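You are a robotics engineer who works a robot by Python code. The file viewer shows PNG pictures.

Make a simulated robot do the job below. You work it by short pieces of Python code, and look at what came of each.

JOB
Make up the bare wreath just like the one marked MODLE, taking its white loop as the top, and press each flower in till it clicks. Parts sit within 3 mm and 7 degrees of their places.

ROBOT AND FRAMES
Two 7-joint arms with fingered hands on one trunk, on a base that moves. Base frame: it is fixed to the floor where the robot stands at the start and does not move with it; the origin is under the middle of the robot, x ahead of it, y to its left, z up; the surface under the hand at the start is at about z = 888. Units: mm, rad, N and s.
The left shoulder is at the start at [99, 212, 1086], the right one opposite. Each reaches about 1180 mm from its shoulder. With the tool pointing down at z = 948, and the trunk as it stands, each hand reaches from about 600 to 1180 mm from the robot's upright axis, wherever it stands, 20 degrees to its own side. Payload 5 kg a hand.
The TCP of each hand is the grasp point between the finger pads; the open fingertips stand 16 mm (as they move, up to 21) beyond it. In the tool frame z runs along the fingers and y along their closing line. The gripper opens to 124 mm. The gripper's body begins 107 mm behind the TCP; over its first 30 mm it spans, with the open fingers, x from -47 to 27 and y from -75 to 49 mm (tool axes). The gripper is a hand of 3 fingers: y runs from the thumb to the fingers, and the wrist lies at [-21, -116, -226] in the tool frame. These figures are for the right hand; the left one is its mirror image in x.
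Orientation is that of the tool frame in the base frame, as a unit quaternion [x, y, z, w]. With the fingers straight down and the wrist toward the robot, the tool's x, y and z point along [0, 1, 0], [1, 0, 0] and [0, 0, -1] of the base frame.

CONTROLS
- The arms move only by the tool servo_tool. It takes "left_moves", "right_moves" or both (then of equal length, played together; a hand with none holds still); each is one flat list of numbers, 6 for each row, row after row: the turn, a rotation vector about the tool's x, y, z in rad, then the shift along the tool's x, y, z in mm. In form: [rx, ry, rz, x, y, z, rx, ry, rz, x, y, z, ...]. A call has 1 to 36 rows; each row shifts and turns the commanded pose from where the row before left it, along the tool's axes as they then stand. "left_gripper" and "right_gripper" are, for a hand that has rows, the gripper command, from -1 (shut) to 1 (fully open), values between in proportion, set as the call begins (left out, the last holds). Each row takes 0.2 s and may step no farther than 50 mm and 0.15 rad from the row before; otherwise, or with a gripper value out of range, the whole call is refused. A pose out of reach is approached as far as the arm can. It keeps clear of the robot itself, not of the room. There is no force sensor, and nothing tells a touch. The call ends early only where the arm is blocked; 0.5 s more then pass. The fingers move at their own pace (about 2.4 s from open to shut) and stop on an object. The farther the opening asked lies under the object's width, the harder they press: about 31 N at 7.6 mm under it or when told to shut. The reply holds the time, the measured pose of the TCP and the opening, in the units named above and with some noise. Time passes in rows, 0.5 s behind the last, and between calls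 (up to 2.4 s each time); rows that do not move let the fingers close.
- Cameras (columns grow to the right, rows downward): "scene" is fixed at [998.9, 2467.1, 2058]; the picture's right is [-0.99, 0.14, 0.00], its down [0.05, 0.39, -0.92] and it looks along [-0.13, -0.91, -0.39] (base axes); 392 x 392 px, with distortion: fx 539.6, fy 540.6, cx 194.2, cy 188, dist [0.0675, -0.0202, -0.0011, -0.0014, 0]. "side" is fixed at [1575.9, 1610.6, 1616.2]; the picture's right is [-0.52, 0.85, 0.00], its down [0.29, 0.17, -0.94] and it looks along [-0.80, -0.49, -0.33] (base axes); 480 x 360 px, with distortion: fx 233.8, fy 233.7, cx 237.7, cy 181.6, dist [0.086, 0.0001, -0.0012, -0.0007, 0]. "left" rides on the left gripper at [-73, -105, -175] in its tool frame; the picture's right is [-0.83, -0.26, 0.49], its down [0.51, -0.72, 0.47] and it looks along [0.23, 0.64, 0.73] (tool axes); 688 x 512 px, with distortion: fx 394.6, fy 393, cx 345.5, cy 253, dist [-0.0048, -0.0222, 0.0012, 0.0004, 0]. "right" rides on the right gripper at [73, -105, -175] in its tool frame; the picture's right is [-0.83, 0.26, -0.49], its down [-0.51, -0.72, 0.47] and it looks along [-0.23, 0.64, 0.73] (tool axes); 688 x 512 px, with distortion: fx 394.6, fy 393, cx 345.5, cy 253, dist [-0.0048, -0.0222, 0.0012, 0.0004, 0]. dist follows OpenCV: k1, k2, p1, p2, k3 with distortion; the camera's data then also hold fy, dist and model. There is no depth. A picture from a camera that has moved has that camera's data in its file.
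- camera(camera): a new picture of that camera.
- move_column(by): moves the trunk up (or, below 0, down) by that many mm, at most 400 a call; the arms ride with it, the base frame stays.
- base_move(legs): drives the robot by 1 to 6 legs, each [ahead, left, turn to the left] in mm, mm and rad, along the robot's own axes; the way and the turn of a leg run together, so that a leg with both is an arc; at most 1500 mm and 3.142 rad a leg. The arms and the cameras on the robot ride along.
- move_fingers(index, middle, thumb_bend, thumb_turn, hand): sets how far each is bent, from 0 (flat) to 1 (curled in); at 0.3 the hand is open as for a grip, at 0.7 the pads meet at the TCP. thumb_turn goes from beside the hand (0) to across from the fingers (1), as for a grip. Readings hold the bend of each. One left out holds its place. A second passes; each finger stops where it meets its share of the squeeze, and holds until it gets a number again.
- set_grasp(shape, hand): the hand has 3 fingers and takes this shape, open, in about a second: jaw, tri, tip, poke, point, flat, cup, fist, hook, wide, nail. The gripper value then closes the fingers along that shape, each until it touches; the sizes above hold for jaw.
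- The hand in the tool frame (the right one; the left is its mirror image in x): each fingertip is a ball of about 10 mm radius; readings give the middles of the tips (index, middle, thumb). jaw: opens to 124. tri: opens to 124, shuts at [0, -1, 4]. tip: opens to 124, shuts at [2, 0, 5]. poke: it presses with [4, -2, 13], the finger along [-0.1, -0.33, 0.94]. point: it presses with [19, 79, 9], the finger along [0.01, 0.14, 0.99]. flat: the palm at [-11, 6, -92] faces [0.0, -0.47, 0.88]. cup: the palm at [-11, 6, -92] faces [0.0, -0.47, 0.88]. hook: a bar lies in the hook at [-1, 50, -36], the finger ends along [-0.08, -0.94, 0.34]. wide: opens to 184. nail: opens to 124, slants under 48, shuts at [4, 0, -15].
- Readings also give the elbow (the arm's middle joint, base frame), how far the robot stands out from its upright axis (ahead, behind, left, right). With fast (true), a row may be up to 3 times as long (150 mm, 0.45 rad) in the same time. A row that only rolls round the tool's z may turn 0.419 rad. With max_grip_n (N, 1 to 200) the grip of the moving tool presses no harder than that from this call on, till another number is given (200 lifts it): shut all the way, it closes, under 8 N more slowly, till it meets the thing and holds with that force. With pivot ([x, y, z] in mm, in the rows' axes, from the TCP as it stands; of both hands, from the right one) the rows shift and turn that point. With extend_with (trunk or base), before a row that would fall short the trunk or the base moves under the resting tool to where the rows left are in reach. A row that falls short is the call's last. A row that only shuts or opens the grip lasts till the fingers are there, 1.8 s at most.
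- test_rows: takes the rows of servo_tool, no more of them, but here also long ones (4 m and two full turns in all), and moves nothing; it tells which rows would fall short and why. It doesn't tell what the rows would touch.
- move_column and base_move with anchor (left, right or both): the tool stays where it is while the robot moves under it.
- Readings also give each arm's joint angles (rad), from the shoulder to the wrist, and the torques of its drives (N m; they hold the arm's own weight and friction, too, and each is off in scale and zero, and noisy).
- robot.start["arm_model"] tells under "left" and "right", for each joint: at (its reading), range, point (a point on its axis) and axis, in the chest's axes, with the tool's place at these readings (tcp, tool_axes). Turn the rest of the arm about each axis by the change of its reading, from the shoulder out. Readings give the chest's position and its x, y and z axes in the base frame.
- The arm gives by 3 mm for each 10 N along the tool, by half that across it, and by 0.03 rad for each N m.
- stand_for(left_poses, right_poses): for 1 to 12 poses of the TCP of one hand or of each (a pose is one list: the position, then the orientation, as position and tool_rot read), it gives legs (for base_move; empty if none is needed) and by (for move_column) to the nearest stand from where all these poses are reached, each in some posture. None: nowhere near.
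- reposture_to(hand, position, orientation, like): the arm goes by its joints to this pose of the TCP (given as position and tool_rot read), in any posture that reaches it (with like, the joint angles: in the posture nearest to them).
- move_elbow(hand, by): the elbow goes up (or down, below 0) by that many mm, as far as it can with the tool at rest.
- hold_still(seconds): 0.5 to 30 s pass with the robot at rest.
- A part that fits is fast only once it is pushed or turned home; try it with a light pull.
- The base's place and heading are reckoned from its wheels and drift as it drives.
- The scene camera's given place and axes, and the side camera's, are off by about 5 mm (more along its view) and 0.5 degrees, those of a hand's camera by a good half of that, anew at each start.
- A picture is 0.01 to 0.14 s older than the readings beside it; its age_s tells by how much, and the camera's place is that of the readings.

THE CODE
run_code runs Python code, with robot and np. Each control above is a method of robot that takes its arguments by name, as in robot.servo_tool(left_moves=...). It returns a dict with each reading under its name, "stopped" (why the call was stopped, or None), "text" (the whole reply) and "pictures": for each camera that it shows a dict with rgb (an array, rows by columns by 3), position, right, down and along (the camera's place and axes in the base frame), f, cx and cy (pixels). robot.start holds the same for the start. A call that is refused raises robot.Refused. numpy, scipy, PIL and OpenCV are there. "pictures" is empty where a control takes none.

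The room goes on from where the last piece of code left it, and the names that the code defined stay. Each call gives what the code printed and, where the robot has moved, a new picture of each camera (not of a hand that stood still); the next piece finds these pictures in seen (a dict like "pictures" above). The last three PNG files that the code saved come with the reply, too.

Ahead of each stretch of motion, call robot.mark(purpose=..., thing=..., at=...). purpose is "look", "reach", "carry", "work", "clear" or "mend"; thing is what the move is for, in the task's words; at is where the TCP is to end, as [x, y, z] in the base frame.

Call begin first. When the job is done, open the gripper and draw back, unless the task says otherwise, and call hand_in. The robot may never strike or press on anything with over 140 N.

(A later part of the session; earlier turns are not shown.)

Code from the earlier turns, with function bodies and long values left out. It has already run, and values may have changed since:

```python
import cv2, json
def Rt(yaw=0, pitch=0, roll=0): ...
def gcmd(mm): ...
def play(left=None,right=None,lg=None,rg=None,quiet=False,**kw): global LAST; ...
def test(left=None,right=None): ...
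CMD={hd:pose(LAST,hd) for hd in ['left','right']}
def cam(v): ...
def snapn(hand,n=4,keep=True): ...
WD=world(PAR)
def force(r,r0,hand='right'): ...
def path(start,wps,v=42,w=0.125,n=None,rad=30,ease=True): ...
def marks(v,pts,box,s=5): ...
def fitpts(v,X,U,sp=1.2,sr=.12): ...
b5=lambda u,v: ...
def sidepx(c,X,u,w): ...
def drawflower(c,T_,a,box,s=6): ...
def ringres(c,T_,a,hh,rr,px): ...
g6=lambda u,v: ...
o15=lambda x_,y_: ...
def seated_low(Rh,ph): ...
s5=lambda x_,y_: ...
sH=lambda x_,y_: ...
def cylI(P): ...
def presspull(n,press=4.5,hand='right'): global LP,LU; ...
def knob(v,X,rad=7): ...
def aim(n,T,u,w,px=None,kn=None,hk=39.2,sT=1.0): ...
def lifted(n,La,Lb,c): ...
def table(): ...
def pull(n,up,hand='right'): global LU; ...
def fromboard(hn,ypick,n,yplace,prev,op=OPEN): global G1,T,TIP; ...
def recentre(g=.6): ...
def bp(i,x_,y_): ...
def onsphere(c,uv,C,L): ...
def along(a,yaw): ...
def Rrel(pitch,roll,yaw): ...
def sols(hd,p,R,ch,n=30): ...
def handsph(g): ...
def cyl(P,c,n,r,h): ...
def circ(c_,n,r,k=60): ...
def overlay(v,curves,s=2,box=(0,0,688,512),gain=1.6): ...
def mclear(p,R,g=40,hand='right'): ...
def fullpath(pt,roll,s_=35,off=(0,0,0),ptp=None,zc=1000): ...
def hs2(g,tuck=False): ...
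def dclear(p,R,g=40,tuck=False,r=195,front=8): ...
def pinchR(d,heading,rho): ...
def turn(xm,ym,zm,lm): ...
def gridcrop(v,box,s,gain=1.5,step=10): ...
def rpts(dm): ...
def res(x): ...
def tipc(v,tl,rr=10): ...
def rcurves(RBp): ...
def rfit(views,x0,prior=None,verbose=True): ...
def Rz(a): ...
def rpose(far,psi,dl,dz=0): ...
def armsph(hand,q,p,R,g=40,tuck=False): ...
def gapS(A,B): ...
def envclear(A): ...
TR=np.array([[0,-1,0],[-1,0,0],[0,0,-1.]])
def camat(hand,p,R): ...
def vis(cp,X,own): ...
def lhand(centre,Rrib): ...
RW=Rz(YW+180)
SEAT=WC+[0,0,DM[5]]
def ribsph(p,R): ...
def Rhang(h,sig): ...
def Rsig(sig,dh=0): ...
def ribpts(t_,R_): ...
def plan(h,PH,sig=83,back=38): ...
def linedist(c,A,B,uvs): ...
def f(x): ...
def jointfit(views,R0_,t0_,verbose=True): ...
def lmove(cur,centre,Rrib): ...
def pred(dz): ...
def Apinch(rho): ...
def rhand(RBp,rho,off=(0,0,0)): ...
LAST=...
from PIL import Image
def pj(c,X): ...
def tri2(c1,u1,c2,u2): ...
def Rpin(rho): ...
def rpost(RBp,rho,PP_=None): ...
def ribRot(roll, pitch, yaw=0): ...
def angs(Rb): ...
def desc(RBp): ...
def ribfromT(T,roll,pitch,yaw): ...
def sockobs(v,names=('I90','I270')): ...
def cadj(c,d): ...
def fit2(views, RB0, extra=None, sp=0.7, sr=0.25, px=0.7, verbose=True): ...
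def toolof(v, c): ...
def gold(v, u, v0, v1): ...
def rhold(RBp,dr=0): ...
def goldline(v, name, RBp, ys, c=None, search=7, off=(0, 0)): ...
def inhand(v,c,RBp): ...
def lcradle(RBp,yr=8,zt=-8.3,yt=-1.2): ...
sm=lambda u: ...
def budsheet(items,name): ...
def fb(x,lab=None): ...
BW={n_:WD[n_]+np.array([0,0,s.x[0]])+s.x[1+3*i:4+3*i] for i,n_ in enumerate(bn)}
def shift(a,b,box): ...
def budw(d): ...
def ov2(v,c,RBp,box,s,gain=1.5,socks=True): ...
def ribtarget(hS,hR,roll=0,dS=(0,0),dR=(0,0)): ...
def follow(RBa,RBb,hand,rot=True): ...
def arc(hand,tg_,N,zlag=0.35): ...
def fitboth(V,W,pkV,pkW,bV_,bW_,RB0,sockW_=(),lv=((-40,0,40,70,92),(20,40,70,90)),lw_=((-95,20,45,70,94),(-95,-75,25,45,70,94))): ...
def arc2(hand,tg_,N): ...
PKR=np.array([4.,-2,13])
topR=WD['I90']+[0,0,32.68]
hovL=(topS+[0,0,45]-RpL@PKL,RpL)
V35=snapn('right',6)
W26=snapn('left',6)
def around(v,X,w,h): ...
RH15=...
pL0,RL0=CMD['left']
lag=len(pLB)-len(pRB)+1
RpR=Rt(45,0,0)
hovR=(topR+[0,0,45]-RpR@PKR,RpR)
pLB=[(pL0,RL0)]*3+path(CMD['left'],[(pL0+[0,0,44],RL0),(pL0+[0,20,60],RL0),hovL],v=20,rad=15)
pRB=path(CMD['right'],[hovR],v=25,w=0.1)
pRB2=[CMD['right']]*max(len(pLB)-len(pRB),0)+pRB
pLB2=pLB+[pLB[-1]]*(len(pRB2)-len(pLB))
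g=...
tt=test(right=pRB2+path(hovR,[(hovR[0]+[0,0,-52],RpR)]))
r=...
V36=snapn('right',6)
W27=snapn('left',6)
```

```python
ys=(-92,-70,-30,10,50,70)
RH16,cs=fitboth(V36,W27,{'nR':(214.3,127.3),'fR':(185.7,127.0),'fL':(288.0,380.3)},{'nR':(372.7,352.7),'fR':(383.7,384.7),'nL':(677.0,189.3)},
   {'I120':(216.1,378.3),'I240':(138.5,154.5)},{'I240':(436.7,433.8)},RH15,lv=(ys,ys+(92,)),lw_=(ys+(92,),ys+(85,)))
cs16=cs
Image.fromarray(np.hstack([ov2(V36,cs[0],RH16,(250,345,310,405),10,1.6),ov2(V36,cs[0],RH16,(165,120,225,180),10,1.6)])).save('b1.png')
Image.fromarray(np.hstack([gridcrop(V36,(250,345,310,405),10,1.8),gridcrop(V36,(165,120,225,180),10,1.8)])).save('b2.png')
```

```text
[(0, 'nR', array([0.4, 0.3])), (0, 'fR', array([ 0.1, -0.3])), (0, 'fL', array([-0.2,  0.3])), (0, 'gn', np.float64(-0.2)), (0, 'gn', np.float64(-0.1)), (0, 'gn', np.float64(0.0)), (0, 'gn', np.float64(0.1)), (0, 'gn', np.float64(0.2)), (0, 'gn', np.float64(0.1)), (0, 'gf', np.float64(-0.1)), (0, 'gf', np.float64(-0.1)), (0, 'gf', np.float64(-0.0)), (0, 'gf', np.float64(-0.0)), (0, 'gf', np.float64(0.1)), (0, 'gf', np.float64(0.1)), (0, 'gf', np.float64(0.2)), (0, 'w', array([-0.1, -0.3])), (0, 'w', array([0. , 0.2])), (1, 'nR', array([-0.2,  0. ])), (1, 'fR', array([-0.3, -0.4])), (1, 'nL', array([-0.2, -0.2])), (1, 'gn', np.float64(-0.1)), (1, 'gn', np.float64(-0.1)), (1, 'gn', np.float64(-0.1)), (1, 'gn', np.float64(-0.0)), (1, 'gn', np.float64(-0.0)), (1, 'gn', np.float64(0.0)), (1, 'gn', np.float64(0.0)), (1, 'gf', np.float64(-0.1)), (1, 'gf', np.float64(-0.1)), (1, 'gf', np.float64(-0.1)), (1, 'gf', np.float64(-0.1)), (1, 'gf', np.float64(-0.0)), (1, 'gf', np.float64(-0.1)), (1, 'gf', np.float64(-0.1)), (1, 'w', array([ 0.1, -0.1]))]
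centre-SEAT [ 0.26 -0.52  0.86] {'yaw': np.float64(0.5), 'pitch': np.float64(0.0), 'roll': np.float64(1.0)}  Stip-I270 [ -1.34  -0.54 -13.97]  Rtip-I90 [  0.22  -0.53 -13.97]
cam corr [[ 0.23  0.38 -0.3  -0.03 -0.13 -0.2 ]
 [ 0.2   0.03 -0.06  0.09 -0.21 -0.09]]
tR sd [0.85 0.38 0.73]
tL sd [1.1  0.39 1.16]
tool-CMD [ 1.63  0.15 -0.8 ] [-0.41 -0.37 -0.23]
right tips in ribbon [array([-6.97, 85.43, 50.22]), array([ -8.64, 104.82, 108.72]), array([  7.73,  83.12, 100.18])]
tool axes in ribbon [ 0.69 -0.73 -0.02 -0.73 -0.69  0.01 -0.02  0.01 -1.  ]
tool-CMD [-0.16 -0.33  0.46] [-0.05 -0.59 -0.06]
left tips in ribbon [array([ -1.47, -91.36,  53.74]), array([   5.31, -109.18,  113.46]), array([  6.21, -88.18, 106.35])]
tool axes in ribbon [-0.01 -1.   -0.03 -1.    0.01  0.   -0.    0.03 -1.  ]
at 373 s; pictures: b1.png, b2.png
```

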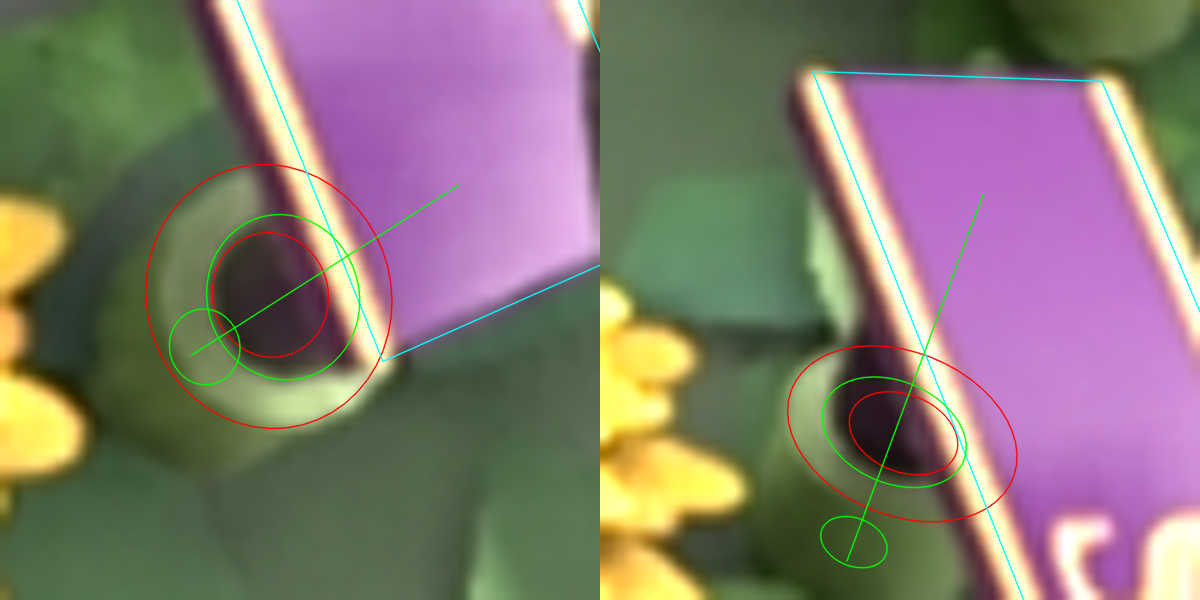

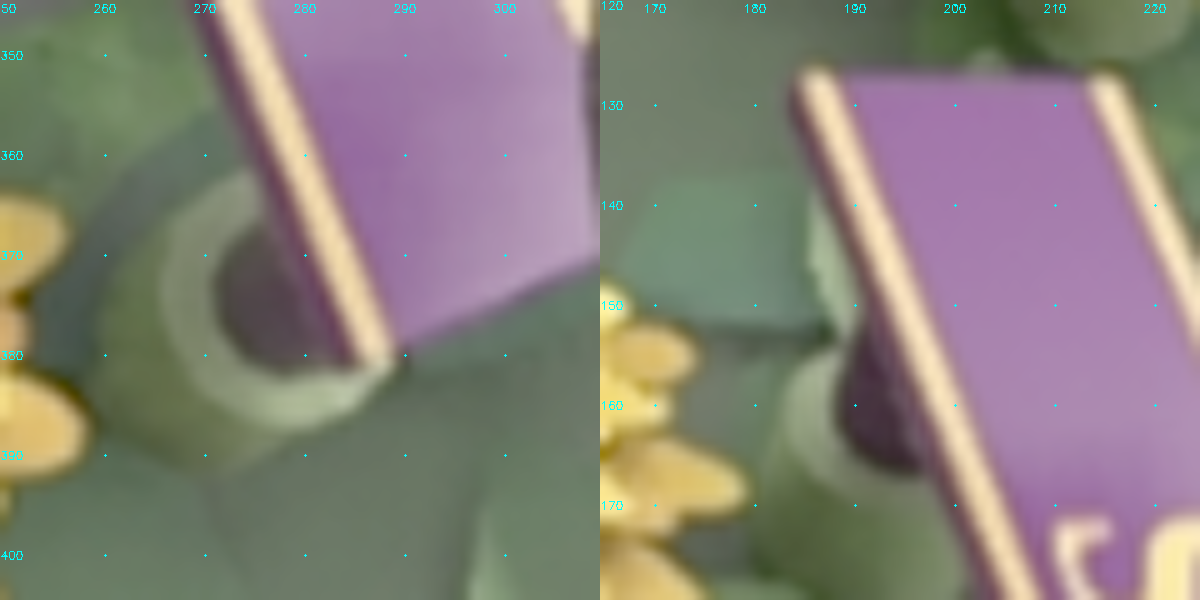

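```python
peR,ReR=toolof(V36,cs16[0]); peL,ReL=toolof(W27,cs16[1])
CR=np.array([3.7,4.5,14.]); CL=np.array([-4,4.5,14.])
ptR=RH16[0]+RH16[1]@np.array([0,91.,0]); ptL=RH16[0]+RH16[1]@np.array([0,-91.,0]); ptR[2]=ptL[2]=SEAT[2]
dR_=ptR-(peR+ReR@CR); dL_=ptL-(peL+ReL@CL); print(dR_,dL_)
seatR=CMD['right'][0]+dR_; seatL=CMD['left'][0]+dL_
def presspath(hand,seat,zs):
    p0,R0_=CMD[hand]; out=[]
    for i,z_ in enumerate(zs):
        u=sm((i+1)/3); xy=p0[:2]+(seat[:2]-p0[:2])*u
        out.append((np.r_[xy,seat[2]+z_],R0_))
    return out
zs=[38,26,14,7,3.5,1.5,0,-1.5,-3,-4.3,-5,-5]
r0=dict(LAST)
robot.mark(purpose='work',thing='SOUVENIR ribbon',at=[float(x) for x in seatR])
r=play(left=presspath('left',seatL,zs),right=presspath('right',seatR,zs),max_grip_n=200)
print(r['right_fingertips'],r['right_bend'],r['left_fingertips'],r['left_bend'])
print('force',force(r,r0,'right'),force(r,r0,'left'))
rP=dict(r)
V37=snapn('right',6); W28=snapn('left',6)
Image.fromarray(ov2(V37,cam(V37),(SEAT,RW),(100,20,420,420),3,1.2)).save('b1.png')
Image.fromarray(ov2(W28,cam(W28),(SEAT,RW),(280,100,688,440),3,1.2)).save('b2.png')
```

```text
[ -5.54  -3.95 -43.16] [ -6.97  -1.28 -44.51]
left pos [714.3 575.2 939.8] err [-1.73  1.41  6.94] roterr [-0.48 -0.98  0.04] gap 0.3 q [1.49, 1.16, -0.9, 2.06, 0.93, -1.31, 0.85]
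right pos [723.4 382.5 940.8] err [0.65 0.77 6.58] roterr [-0.07 -0.47 -0.03] gap 0.0 q [2.25, 0.43, -1.8, 1.8, -1.93, 0.86, -2.37]
t 376.2 stopped None
[[4.8, 0.7, 4.0], [-12.5, -4.3, -56.8], [9.4, -5.2, -48.5]] [0.71, 0.93, 1.0, 1.0] [[-3.8, 0.5, 3.9], [12.9, -5.3, -56.0], [-7.9, -4.2, -50.8]] [0.71, 0.93, 1.0, 1.0]
force [ -4.13  -3.3  -11.25] [ -5.56   0.93 -13.09]
at 376 s; pictures: scene, right, left, side, b1.png, b2.png
```

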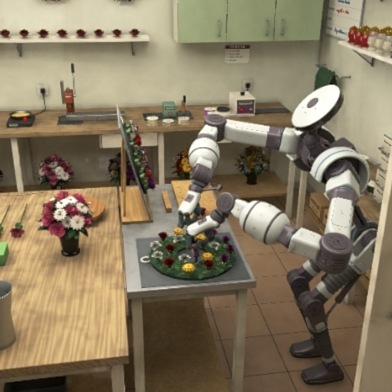

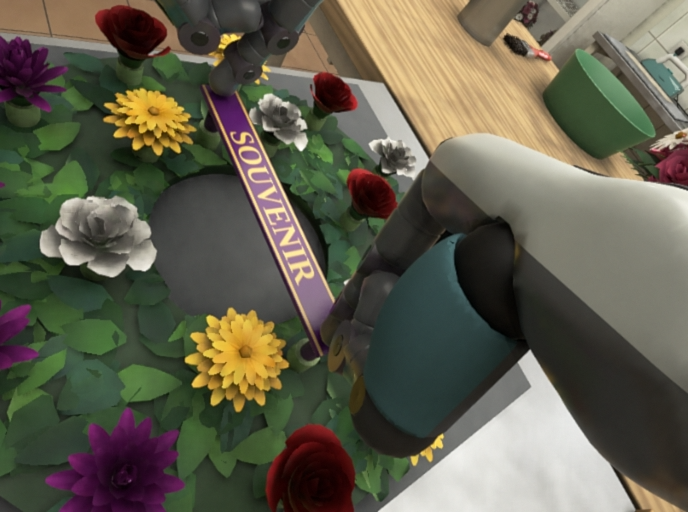

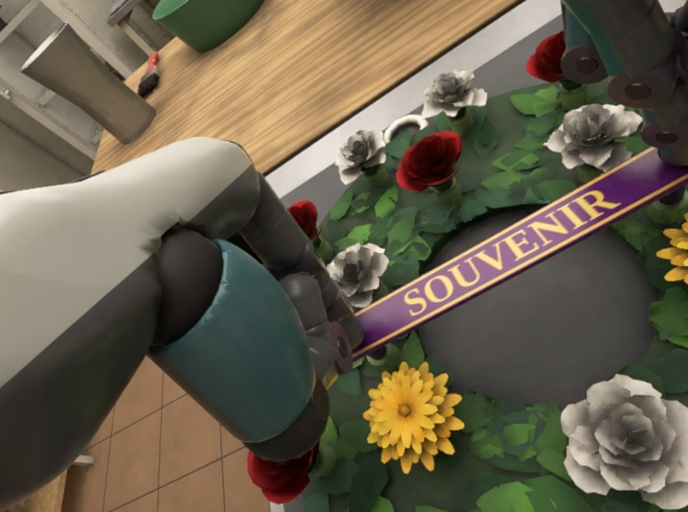

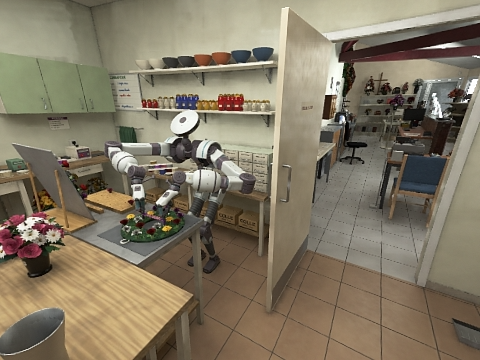

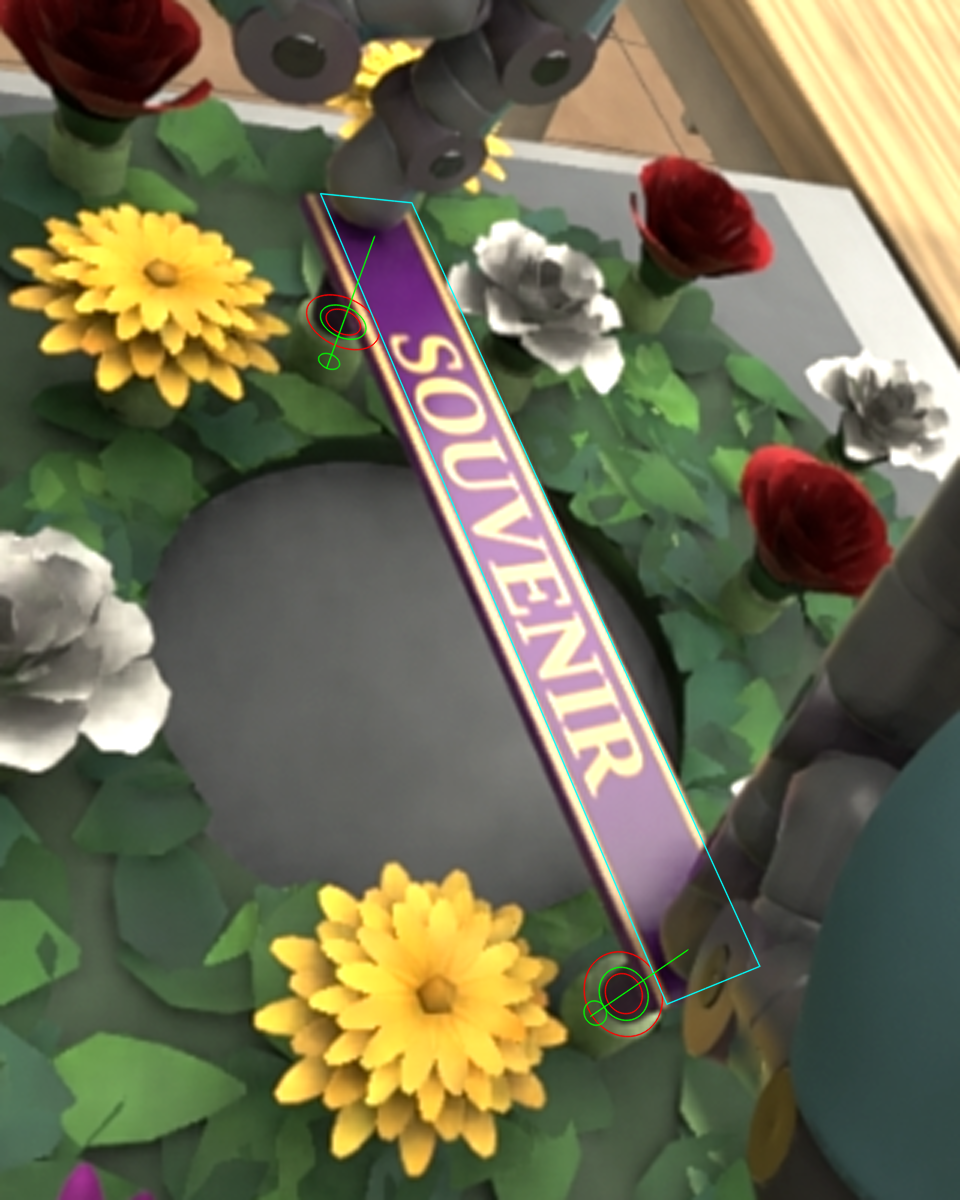

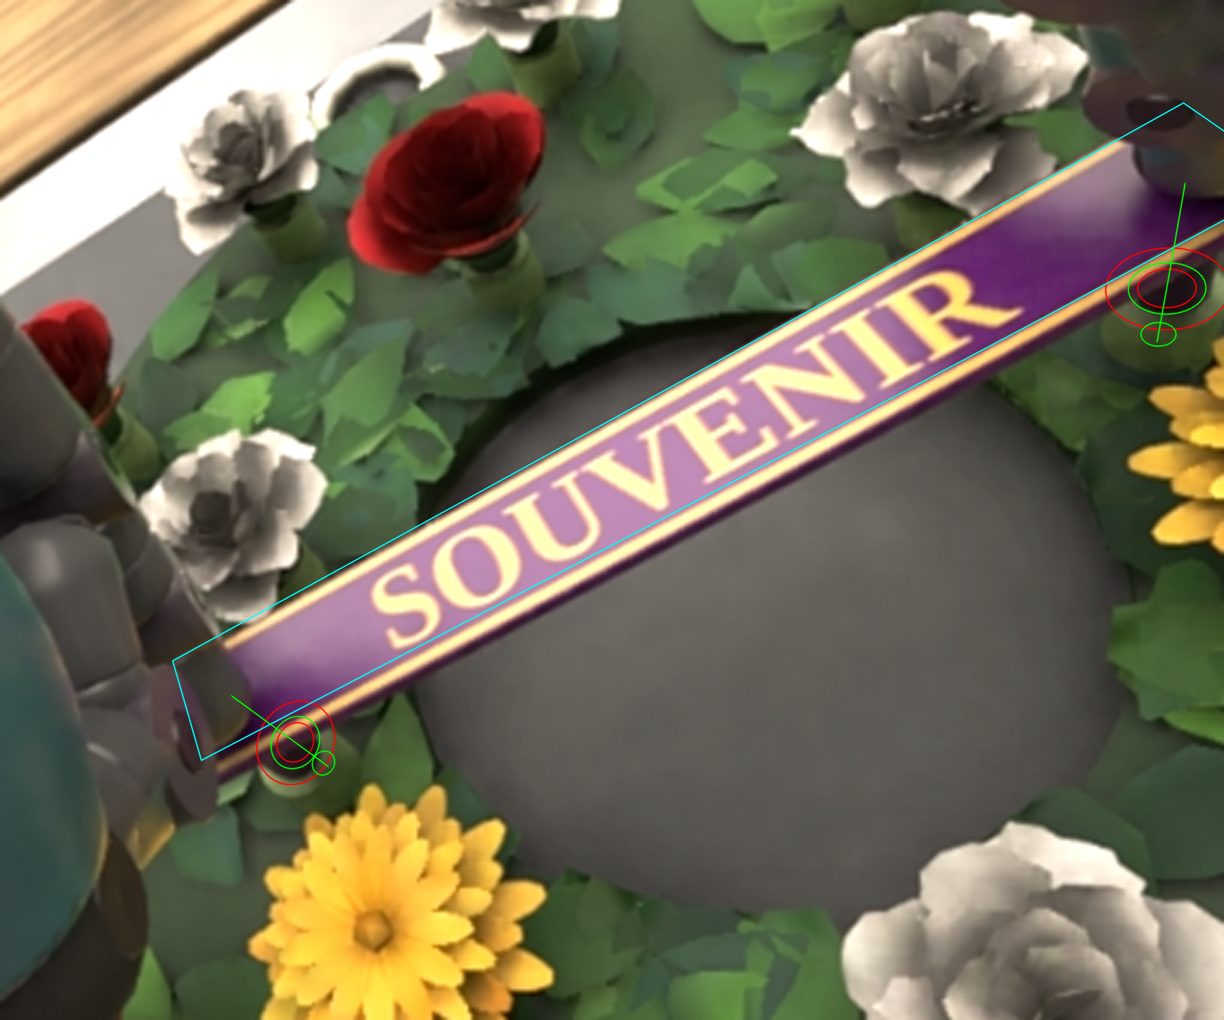

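```python
budsheet([(v,np.clip(pj(cam(v),BW[n_]),16,[670,495])) for v,n_ in ((W28,'I240'),(V37,'I120'),(V37,'I240'))],'b3.png')
Image.fromarray(np.hstack([gridcrop(V37,(280,320,340,380),10,1.8),gridcrop(V37,(185,75,245,150),8,1.8)])).save('b1.png')
Image.fromarray(np.hstack([gridcrop(W28,(345,320,405,380),10,1.8),gridcrop(W28,(628,165,688,225),10,1.8)])).save('b2.png')
```

```text
at 376 s; pictures: b3.png, b1.png, b2.png
```

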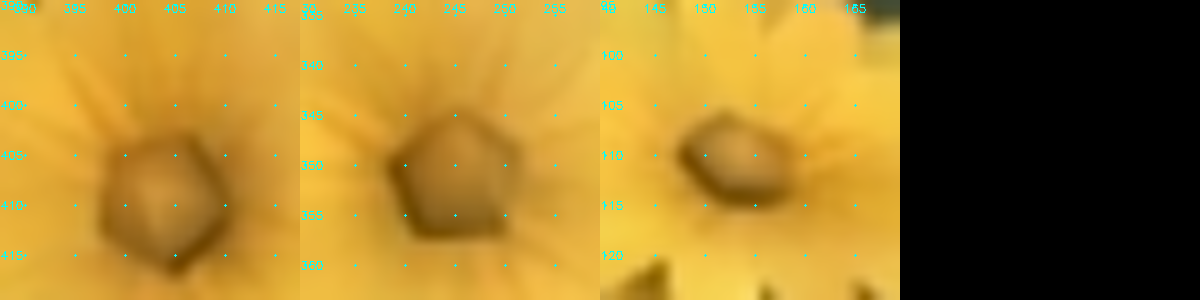

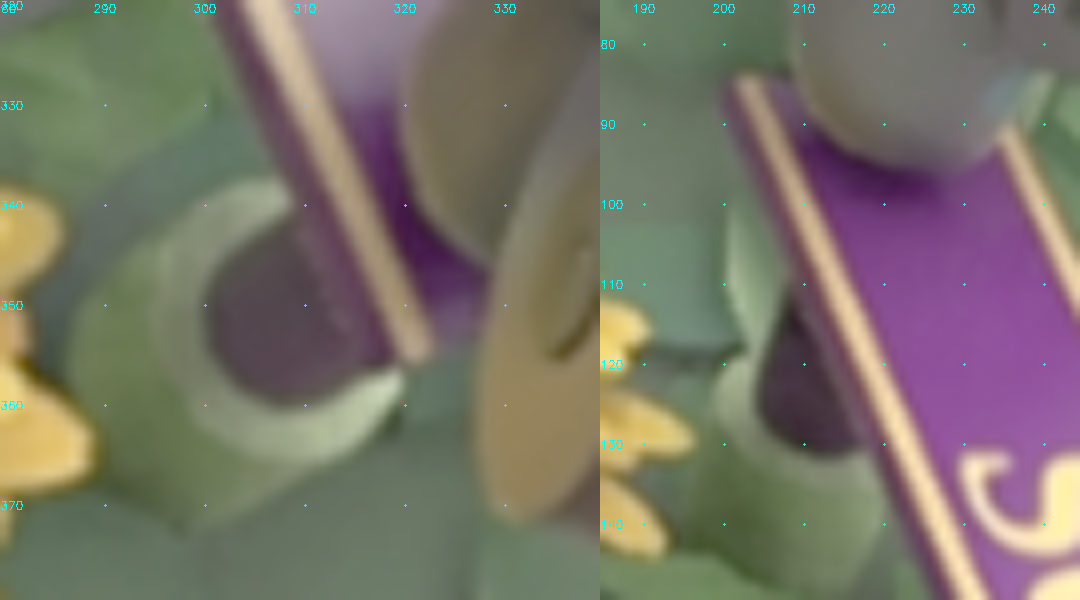

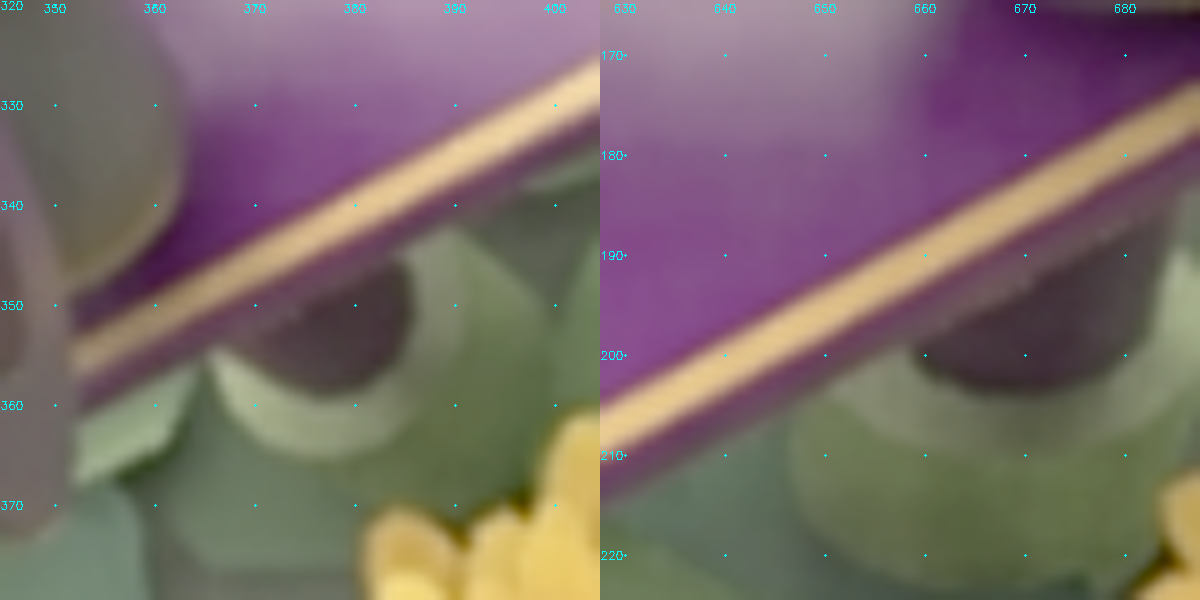

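```python
ys=(-70,-30,10,50,70)
RH17,cs=fitboth(V37,W28,{'fR':(202.7,84.3),'fL':(321.3,355.3)},{},
   {'I120':(245.1,351.4),'I240':(153.3,110.6)},{'I240':(403.9,409.6)},(SEAT+[-1,0,0],RW),sockW_=[('I270',(377.8,351.0))],lv=(ys[:4],ys+(92,-92)),lw_=(ys,ys+(85,-85)))
# plan: right goes back to a viewing pose, left goes over the ribbon's middle
obsR=(np.array([690,300,1010.]),Rt(45,0,0))
cenL=(SEAT+np.array([0.8,-3,55.]),RW@TR)
pRB=path(CMD['right'],[(CMD['right'][0]+[0,0,45],CMD['right'][1]),obsR],v=24,rad=20)
pLB=path(CMD['left'],[(CMD['left'][0]+[0,0,42],CMD['left'][1]),cenL],v=20,rad=20)
n_=max(len(pRB),len(pLB)); pRB+= [pRB[-1]]*(n_-len(pRB)); pLB+=[pLB[-1]]*(n_-len(pLB))
print([round(gapS(armsph('right',LAST['right_joint angles'],*a,g=0,tuck=True)[:104],armsph('left',LAST['left_joint angles'],*b,g=10))) for a,b in zip(pRB,pLB)])
print(gapS(armsph('right',LAST['right_joint angles'],*obsR,g=0,tuck=True)[:104],armsph('left',LAST['left_joint angles'],cenL[0]-[0,0,70],cenL[1],g=40)))
print('model clearance',dclear(*obsR,g=124),envclear(armsph('right',LAST['right_joint angles'],*obsR,g=124)))
print(test(left=pLB,right=pRB))
```

```text
[(0, 'fR', array([ 0.1, -0. ])), (0, 'fL', array([ 0.2, -0.1])), (0, 'gn', np.float64(-0.1)), (0, 'gn', np.float64(0.2)), (0, 'gn', np.float64(0.1)), (0, 'gn', np.float64(0.1)), (0, 'gf', np.float64(0.0)), (0, 'gf', np.float64(-0.0)), (0, 'gf', np.float64(-0.1)), (0, 'gf', np.float64(-0.1)), (0, 'gf', np.float64(-0.2)), (0, 'gf', np.float64(-0.1)), (0, 'gf', np.float64(0.1)), (0, 'w', array([-0.2, -0.3])), (0, 'w', array([0.1, 0.3])), (1, 'gn', np.float64(-0.0)), (1, 'gn', np.float64(-0.0)), (1, 'gn', np.float64(0.0)), (1, 'gn', np.float64(-0.1)), (1, 'gn', np.float64(-0.1)), (1, 'gf', np.float64(-0.0)), (1, 'gf', np.float64(-0.0)), (1, 'gf',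 np.float64(-0.0)), (1, 'gf', np.float64(0.1)), (1, 'gf', np.float64(0.1)), (1, 'gf', np.float64(0.0)), (1, 'gf', np.float64(-0.1)), (1, 'w', array([-0.2,  0.2])), (1, 'w', array([ 0.2, -0.3]))]
centre-SEAT [-0.11  0.05 -0.25] {'yaw': np.float64(0.4), 'pitch': np.float64(-0.2), 'roll': np.float64(-1.0)}  Stip-I270 [  0.06   0.21 -14.8 ]  Rtip-I90 [  1.35   0.21 -15.36]
cam corr [[ 0.27  0.73 -0.52  0.07 -0.11 -0.3 ]
 [ 0.21  0.05  0.17 -0.05 -0.33 -0.4 ]]
tR sd [1.83 2.1  0.82]
tL sd [4.86 2.18 5.51]
tool-CMD [1.58 1.17 6.09] [ 0.03 -0.55 -0.39]
right tips in ribbon [array([ 2.88, 92.22, 12.5 ]), array([ -5.8 , 108.07,  73.28]), array([ 9.93, 92.76, 65.05])]
tool axes in ribbon [ 0.69 -0.73  0.01 -0.73 -0.69  0.    0.   -0.01 -1.  ]
tool-CMD [-0.11 -0.03  8.78] [-0.56 -1.31 -0.33]
left tips in ribbon [array([  3.56, -90.97,  13.45]), array([   9.47, -108.55,   73.09]), array([  8.61, -87.67,  68.17])]
tool axes in ribbon [-0.01 -1.   -0.01 -1.    0.01  0.01 -0.01  0.01 -1.  ]
[77, 77, 78, 80, 83, 84, 76, 68, 64]
63.170491827735546
model clearance (212.8, [-26.0, -11.0, -137.0]) {'model': 204, 'wreath': 67, 'door': 844, 'table': 135, 'easel': 241}
every row is in reach
left fingertips at the last pose, as now bent (base frame): [[724.0, 473.0, 975.0], [717.0, 490.0, 1035.0], [719.0, 469.0, 1029.0]]
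right fingertips at the last pose, as now bent (base frame): [[688.0, 304.0, 1005.0], [698.0, 289.0, 1066.0], [681.0, 304.0, 1058.0]]
at 376 s; pictures: scene, side
```

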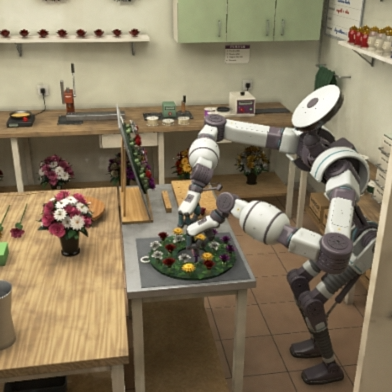

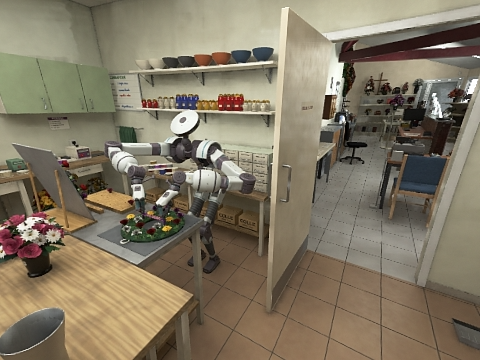

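```python
robot.mark(purpose='reach',thing='SOUVENIR ribbon',at=[float(x) for x in cenL[0]])
r=play(left=pLB,right=pRB)
r=robot.set_grasp(shape='jaw',hand='left'); print(r['stopped'],r['left_fingertips'],r['left_finger_gap'])
LAST.update({k:v for k,v in r.items() if k not in('pictures','text')})
V38=snapn('right',6); W29=snapn('left',6)
Image.fromarray(ov2(V38,cam(V38),(SEAT,RW),(130,0,430,300),4,1.2)).save('b1.png')
Image.fromarray(ov2(W29,cam(W29),(SEAT,RW),(200,180,560,480),3,1.2)).save('b2.png')
budsheet([(v,np.clip(pj(cam(v),BW[n_]),16,[670,495])) for v in (W29,V38) for n_ in ('I120','I240','O285')],'b3.png')
```

```text
left pos [723.4 478.3 978. ] err [ 0.04  2.23 -1.38] roterr [-0.16 -0.33  0.04] gap 0.3 q [1.59, 0.96, -0.93, 2.09, 0.87, -1.52, 0.95]
right pos [ 691.6  300.7 1007.9] err [ 1.6  0.7 -2.1] roterr [-0.49 -0.29 -0.18] gap 0.0 q [2.33, 0.62, -1.77, 1.97, -1.82, 0.92, -2.44]
t 378.5 stopped None
None [[-8.5, 67.7, 5.3], [14.2, 64.5, 6.5], [-0.1, -69.5, 3.3]] 112.9
at 379 s; pictures: scene, right, left, side, b1.png, b2.png, b3.png
```

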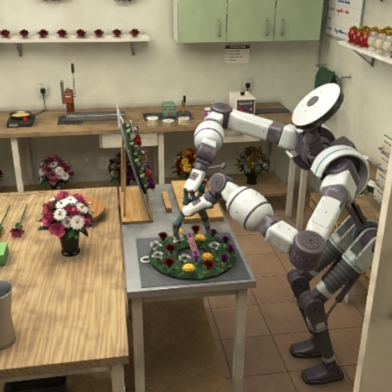

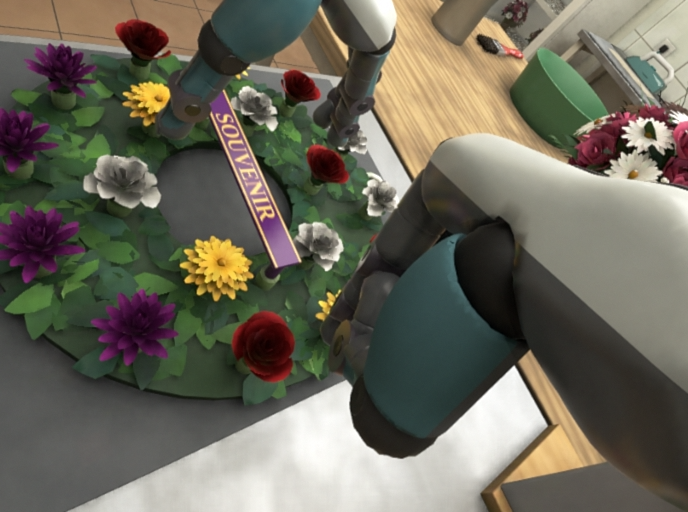

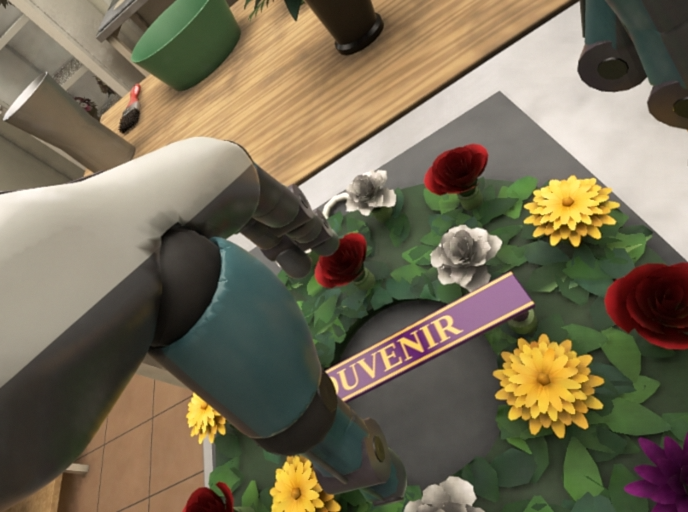

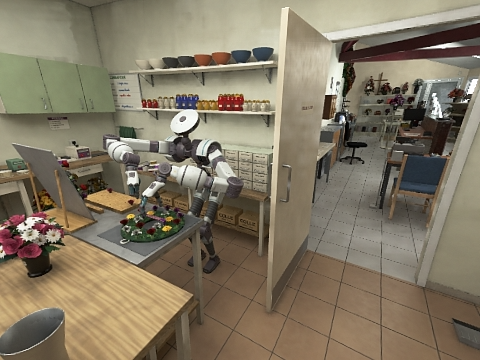

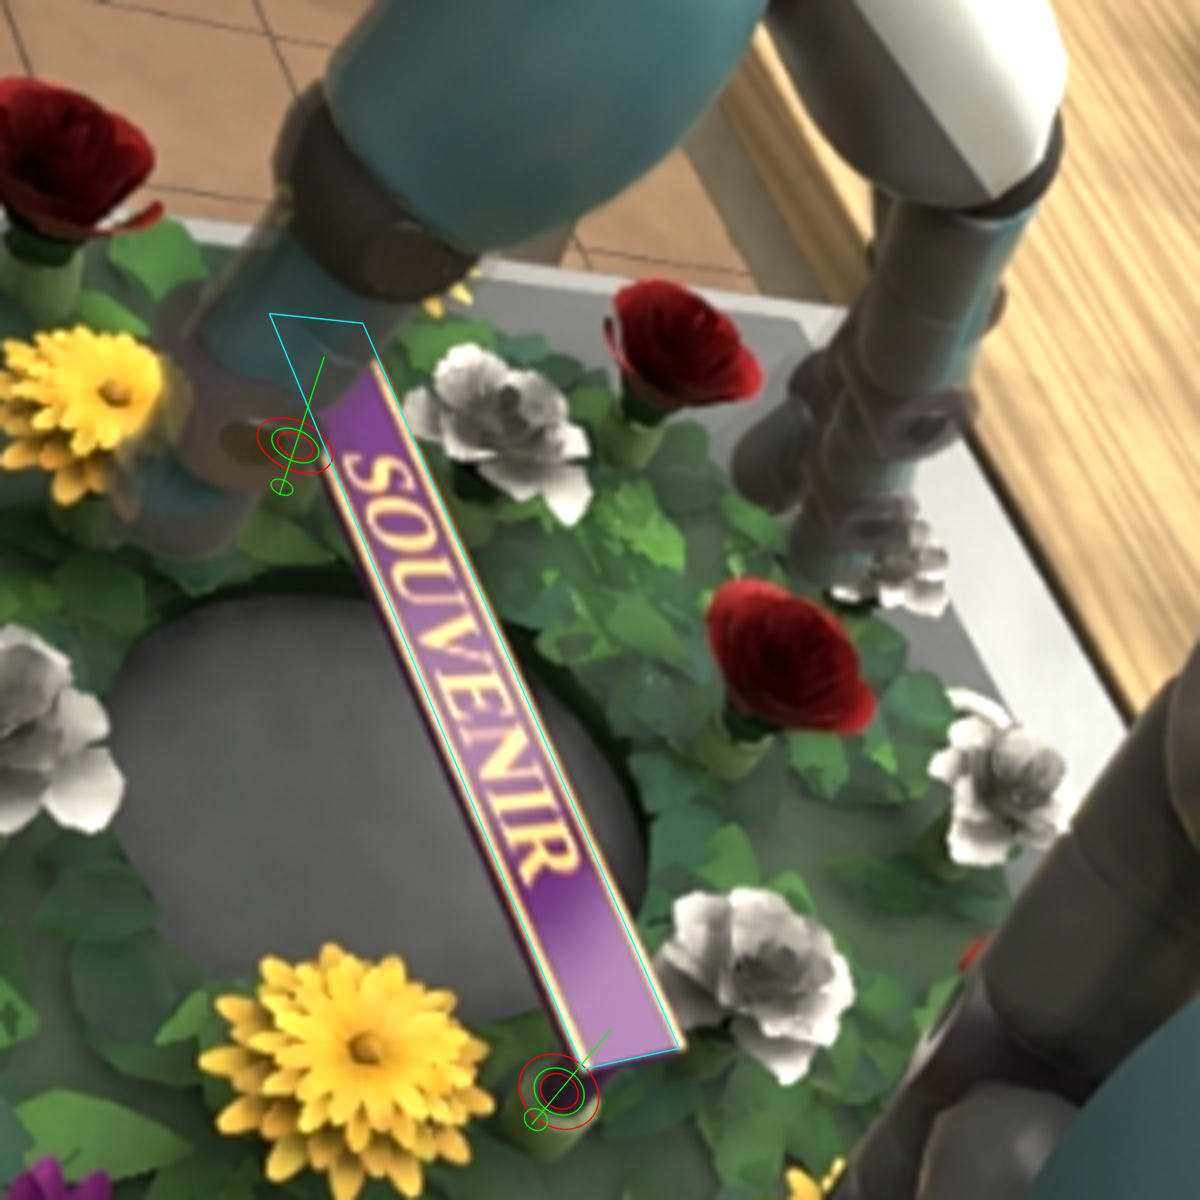

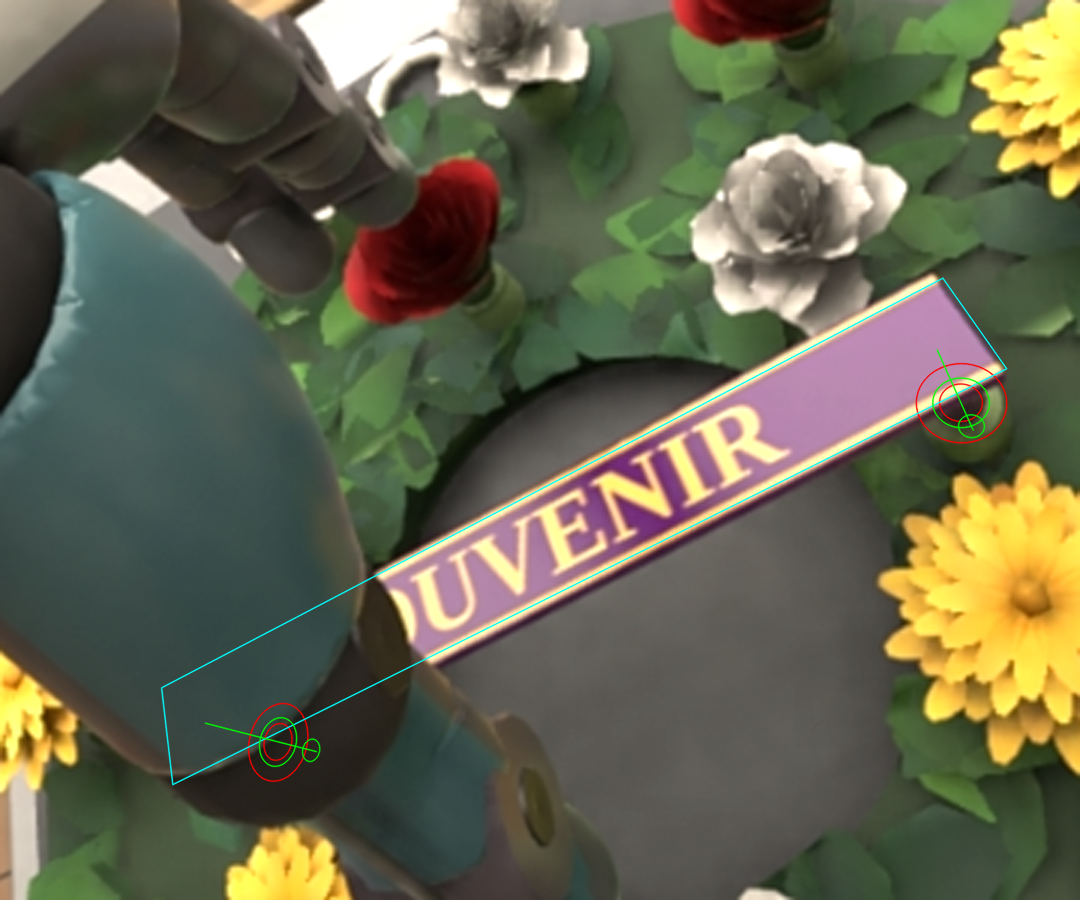

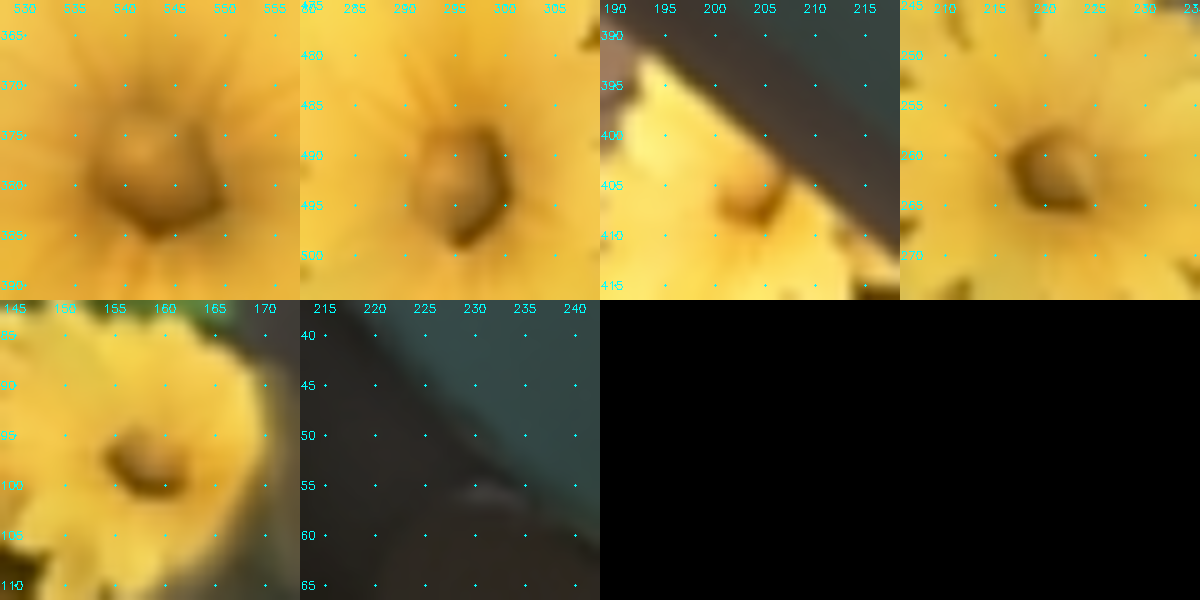

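```python
pL0,RL0=CMD['left']
low=np.array([SEAT[0]-1.3,SEAT[1]-3,SEAT[2]-18.5])
robot.mark(purpose='reach',thing='SOUVENIR ribbon',at=[float(x) for x in low])
N=10
ps=[(np.r_[pL0[:2]+(low[:2]-pL0[:2])*sm((i+1)/4),pL0[2]+(low[2]-pL0[2])*sm((i+1)/N)],RL0) for i in range(N)]
r=play(left=ps,lg=gcmd(42),max_grip_n=10)
r=play(left=[CMD['left']],lg=gcmd(10))
print(r['left_fingertips'],r['left_finger_gap'])
r0=dict(LAST)
V39=snapn('right',8); W30=snapn('left',8)
Image.fromarray(ov2(W30,cam(W30),(SEAT,RW),(150,170,560,480),3,1.2)).save('b2.png')
```

```text
left pos [721.  476.7 905.4] err [-0.26  0.63 -0.48] roterr [-0.16 -0.33  0.04] gap 42.0 q [1.47, 0.96, -0.96, 2.08, 0.77, -1.42, 0.97]
t 382.0 stopped None
left pos [721.  476.7 905.7] err [-0.26  0.63 -0.18] roterr [-0.16 -0.33  0.04] gap 11.9 q [1.47, 0.96, -0.96, 2.08, 0.77, -1.42, 0.97]
t 383.4 stopped None
[[-8.0, 14.3, 4.9], [15.0, 15.3, 4.6], [0.7, -15.5, 2.5]] 11.9
at 383 s; pictures: scene, left, side, b2.png
```

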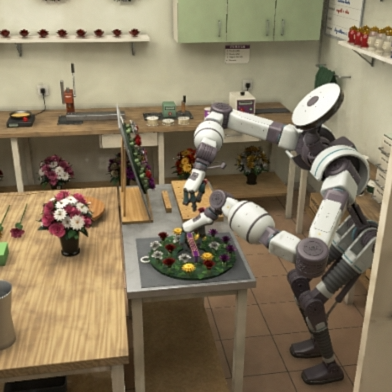

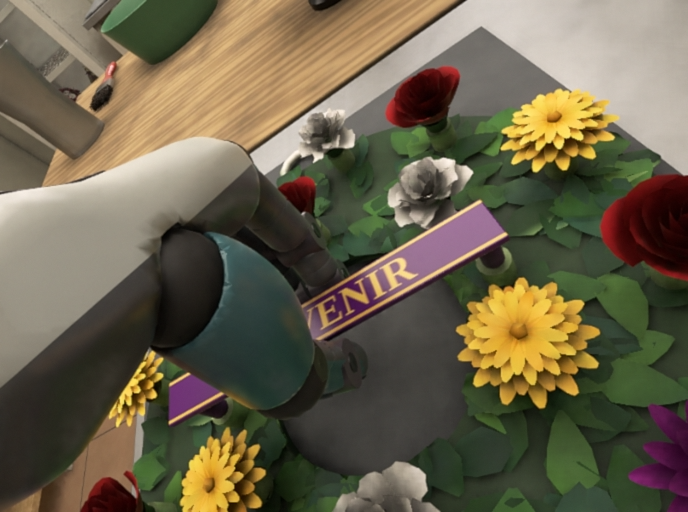

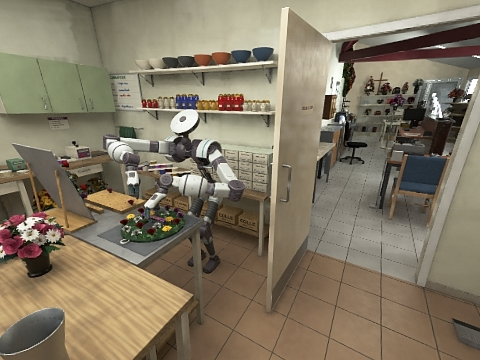

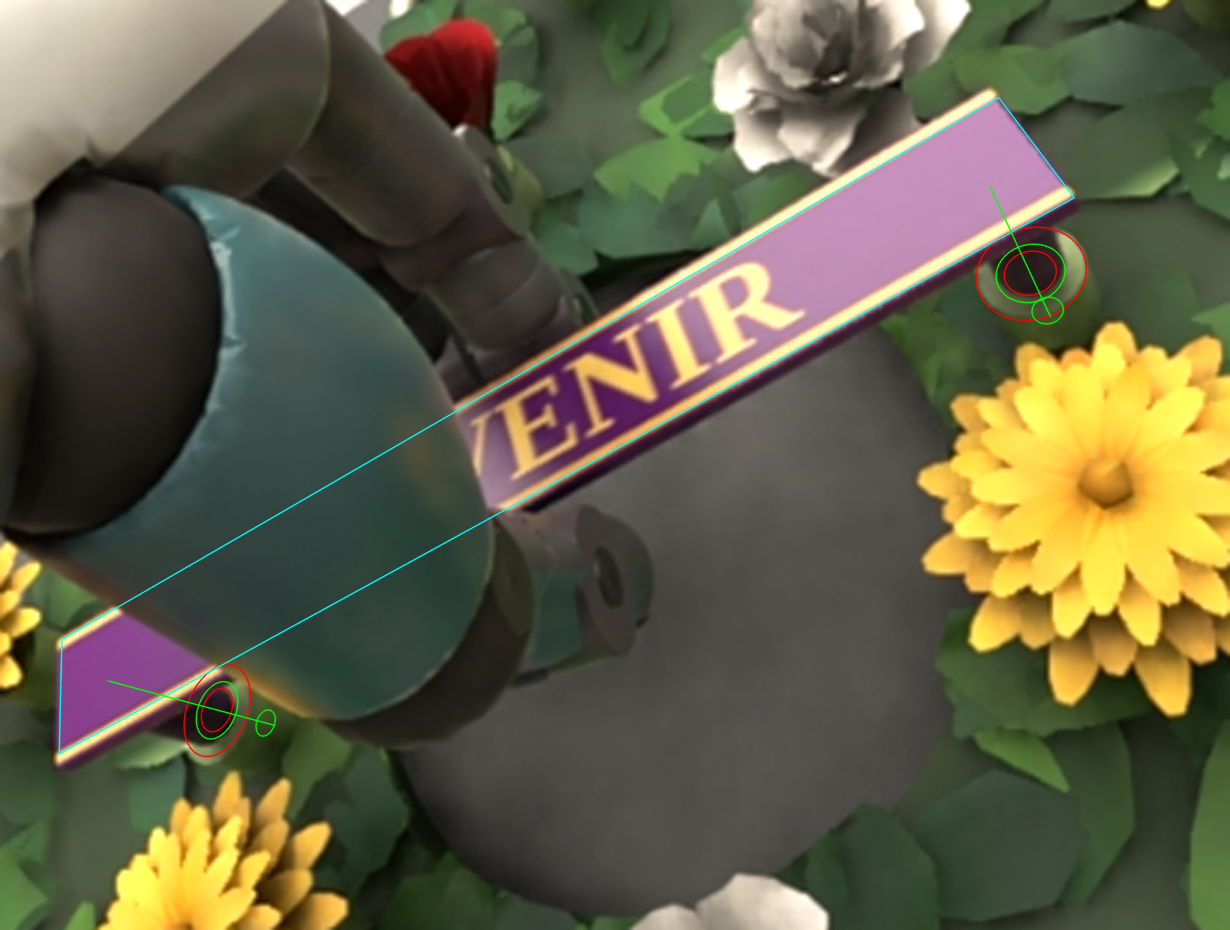

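```python
pL0,RL0=CMD['left']
robot.mark(purpose='work',thing='SOUVENIR ribbon',at=[float(x) for x in pL0+[0,0,7]])
r=play(left=[(pL0+[0,0,z_],RL0) for z_ in (2,4,5.5,6.6,7)],max_grip_n=4)
print(r['left_fingertips'],r['left_finger_gap'],'force',force(r,r0,'left'))
V40=snapn('right',8); W31=snapn('left',8)
def shift2(a,b,box):
    A=cv2.cvtColor(a['rgb'],cv2.COLOR_RGB2GRAY).astype(np.float32); B=cv2.cvtColor(b['rgb'],cv2.COLOR_RGB2GRAY).astype(np.float32)
    T_=A[box[1]:box[3],box[0]:box[2]]; M=np.array([[1,0,box[0]],[0,1,box[1]]],np.float32)
    _,M=cv2.findTransformECC(T_,B,M,cv2.MOTION_TRANSLATION,(3,100,1e-5),None,3)
    return np.round(M[:,2]-box[:2],2)
for nm,box in [('plate R end',(268,243,303,266)),('text',(245,190,274,224)),('I120',(190,240,245,295)),('I180',(90,160,155,205)),('O135',(100,295,170,360)),('mat corner',(100,420,260,500)),('bowl',(510,50,600,130))]:
    print(nm,shift2(V39,V40,box))
print('px per mm up at R end',pj(cam(V39),topR+[0,0,1])-pj(cam(V39),topR))
Image.fromarray(np.vstack([np.hstack([gridcrop(v,around(v,WD['I90']+[0,0,10],70,60),8,1.7),gridcrop(v,around(v,WD['I270']+[0,0,15],80,60),8,1.7)]) for v in (W30,W31)])).save('b1.png')
Image.fromarray(np.hstack([gridcrop(v,(190,60,320,300),4,1.4) for v in (V39,V40)])).save('b2.png')
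```

```text
left pos [720. 476. 912.] err [-1.26 -0.07 -0.88] roterr [-0.32 -0.33  0.04] gap 11.8 q [1.5, 0.97, -0.97, 2.08, 0.78, -1.43, 0.98]
t 384.6 stopped None
[[-8.0, 14.3, 4.9], [15.0, 15.3, 4.6], [0.7, -15.5, 2.5]] 11.8 force [ 1.45 -0.71 -0.12]
plate R end [ 1.09 -1.56]
text [ 0.57 -1.61]
I120 [-0.02  0.07]
I180 [-0.02  0.04]
O135 [-0.03 -0.04]
mat corner [-0.03  0.01]
bowl [-0.08 -0.05]
px per mm up at R end [ 0.47 -0.57]
at 385 s; pictures: scene, left, side, b1.png, b2.png
```

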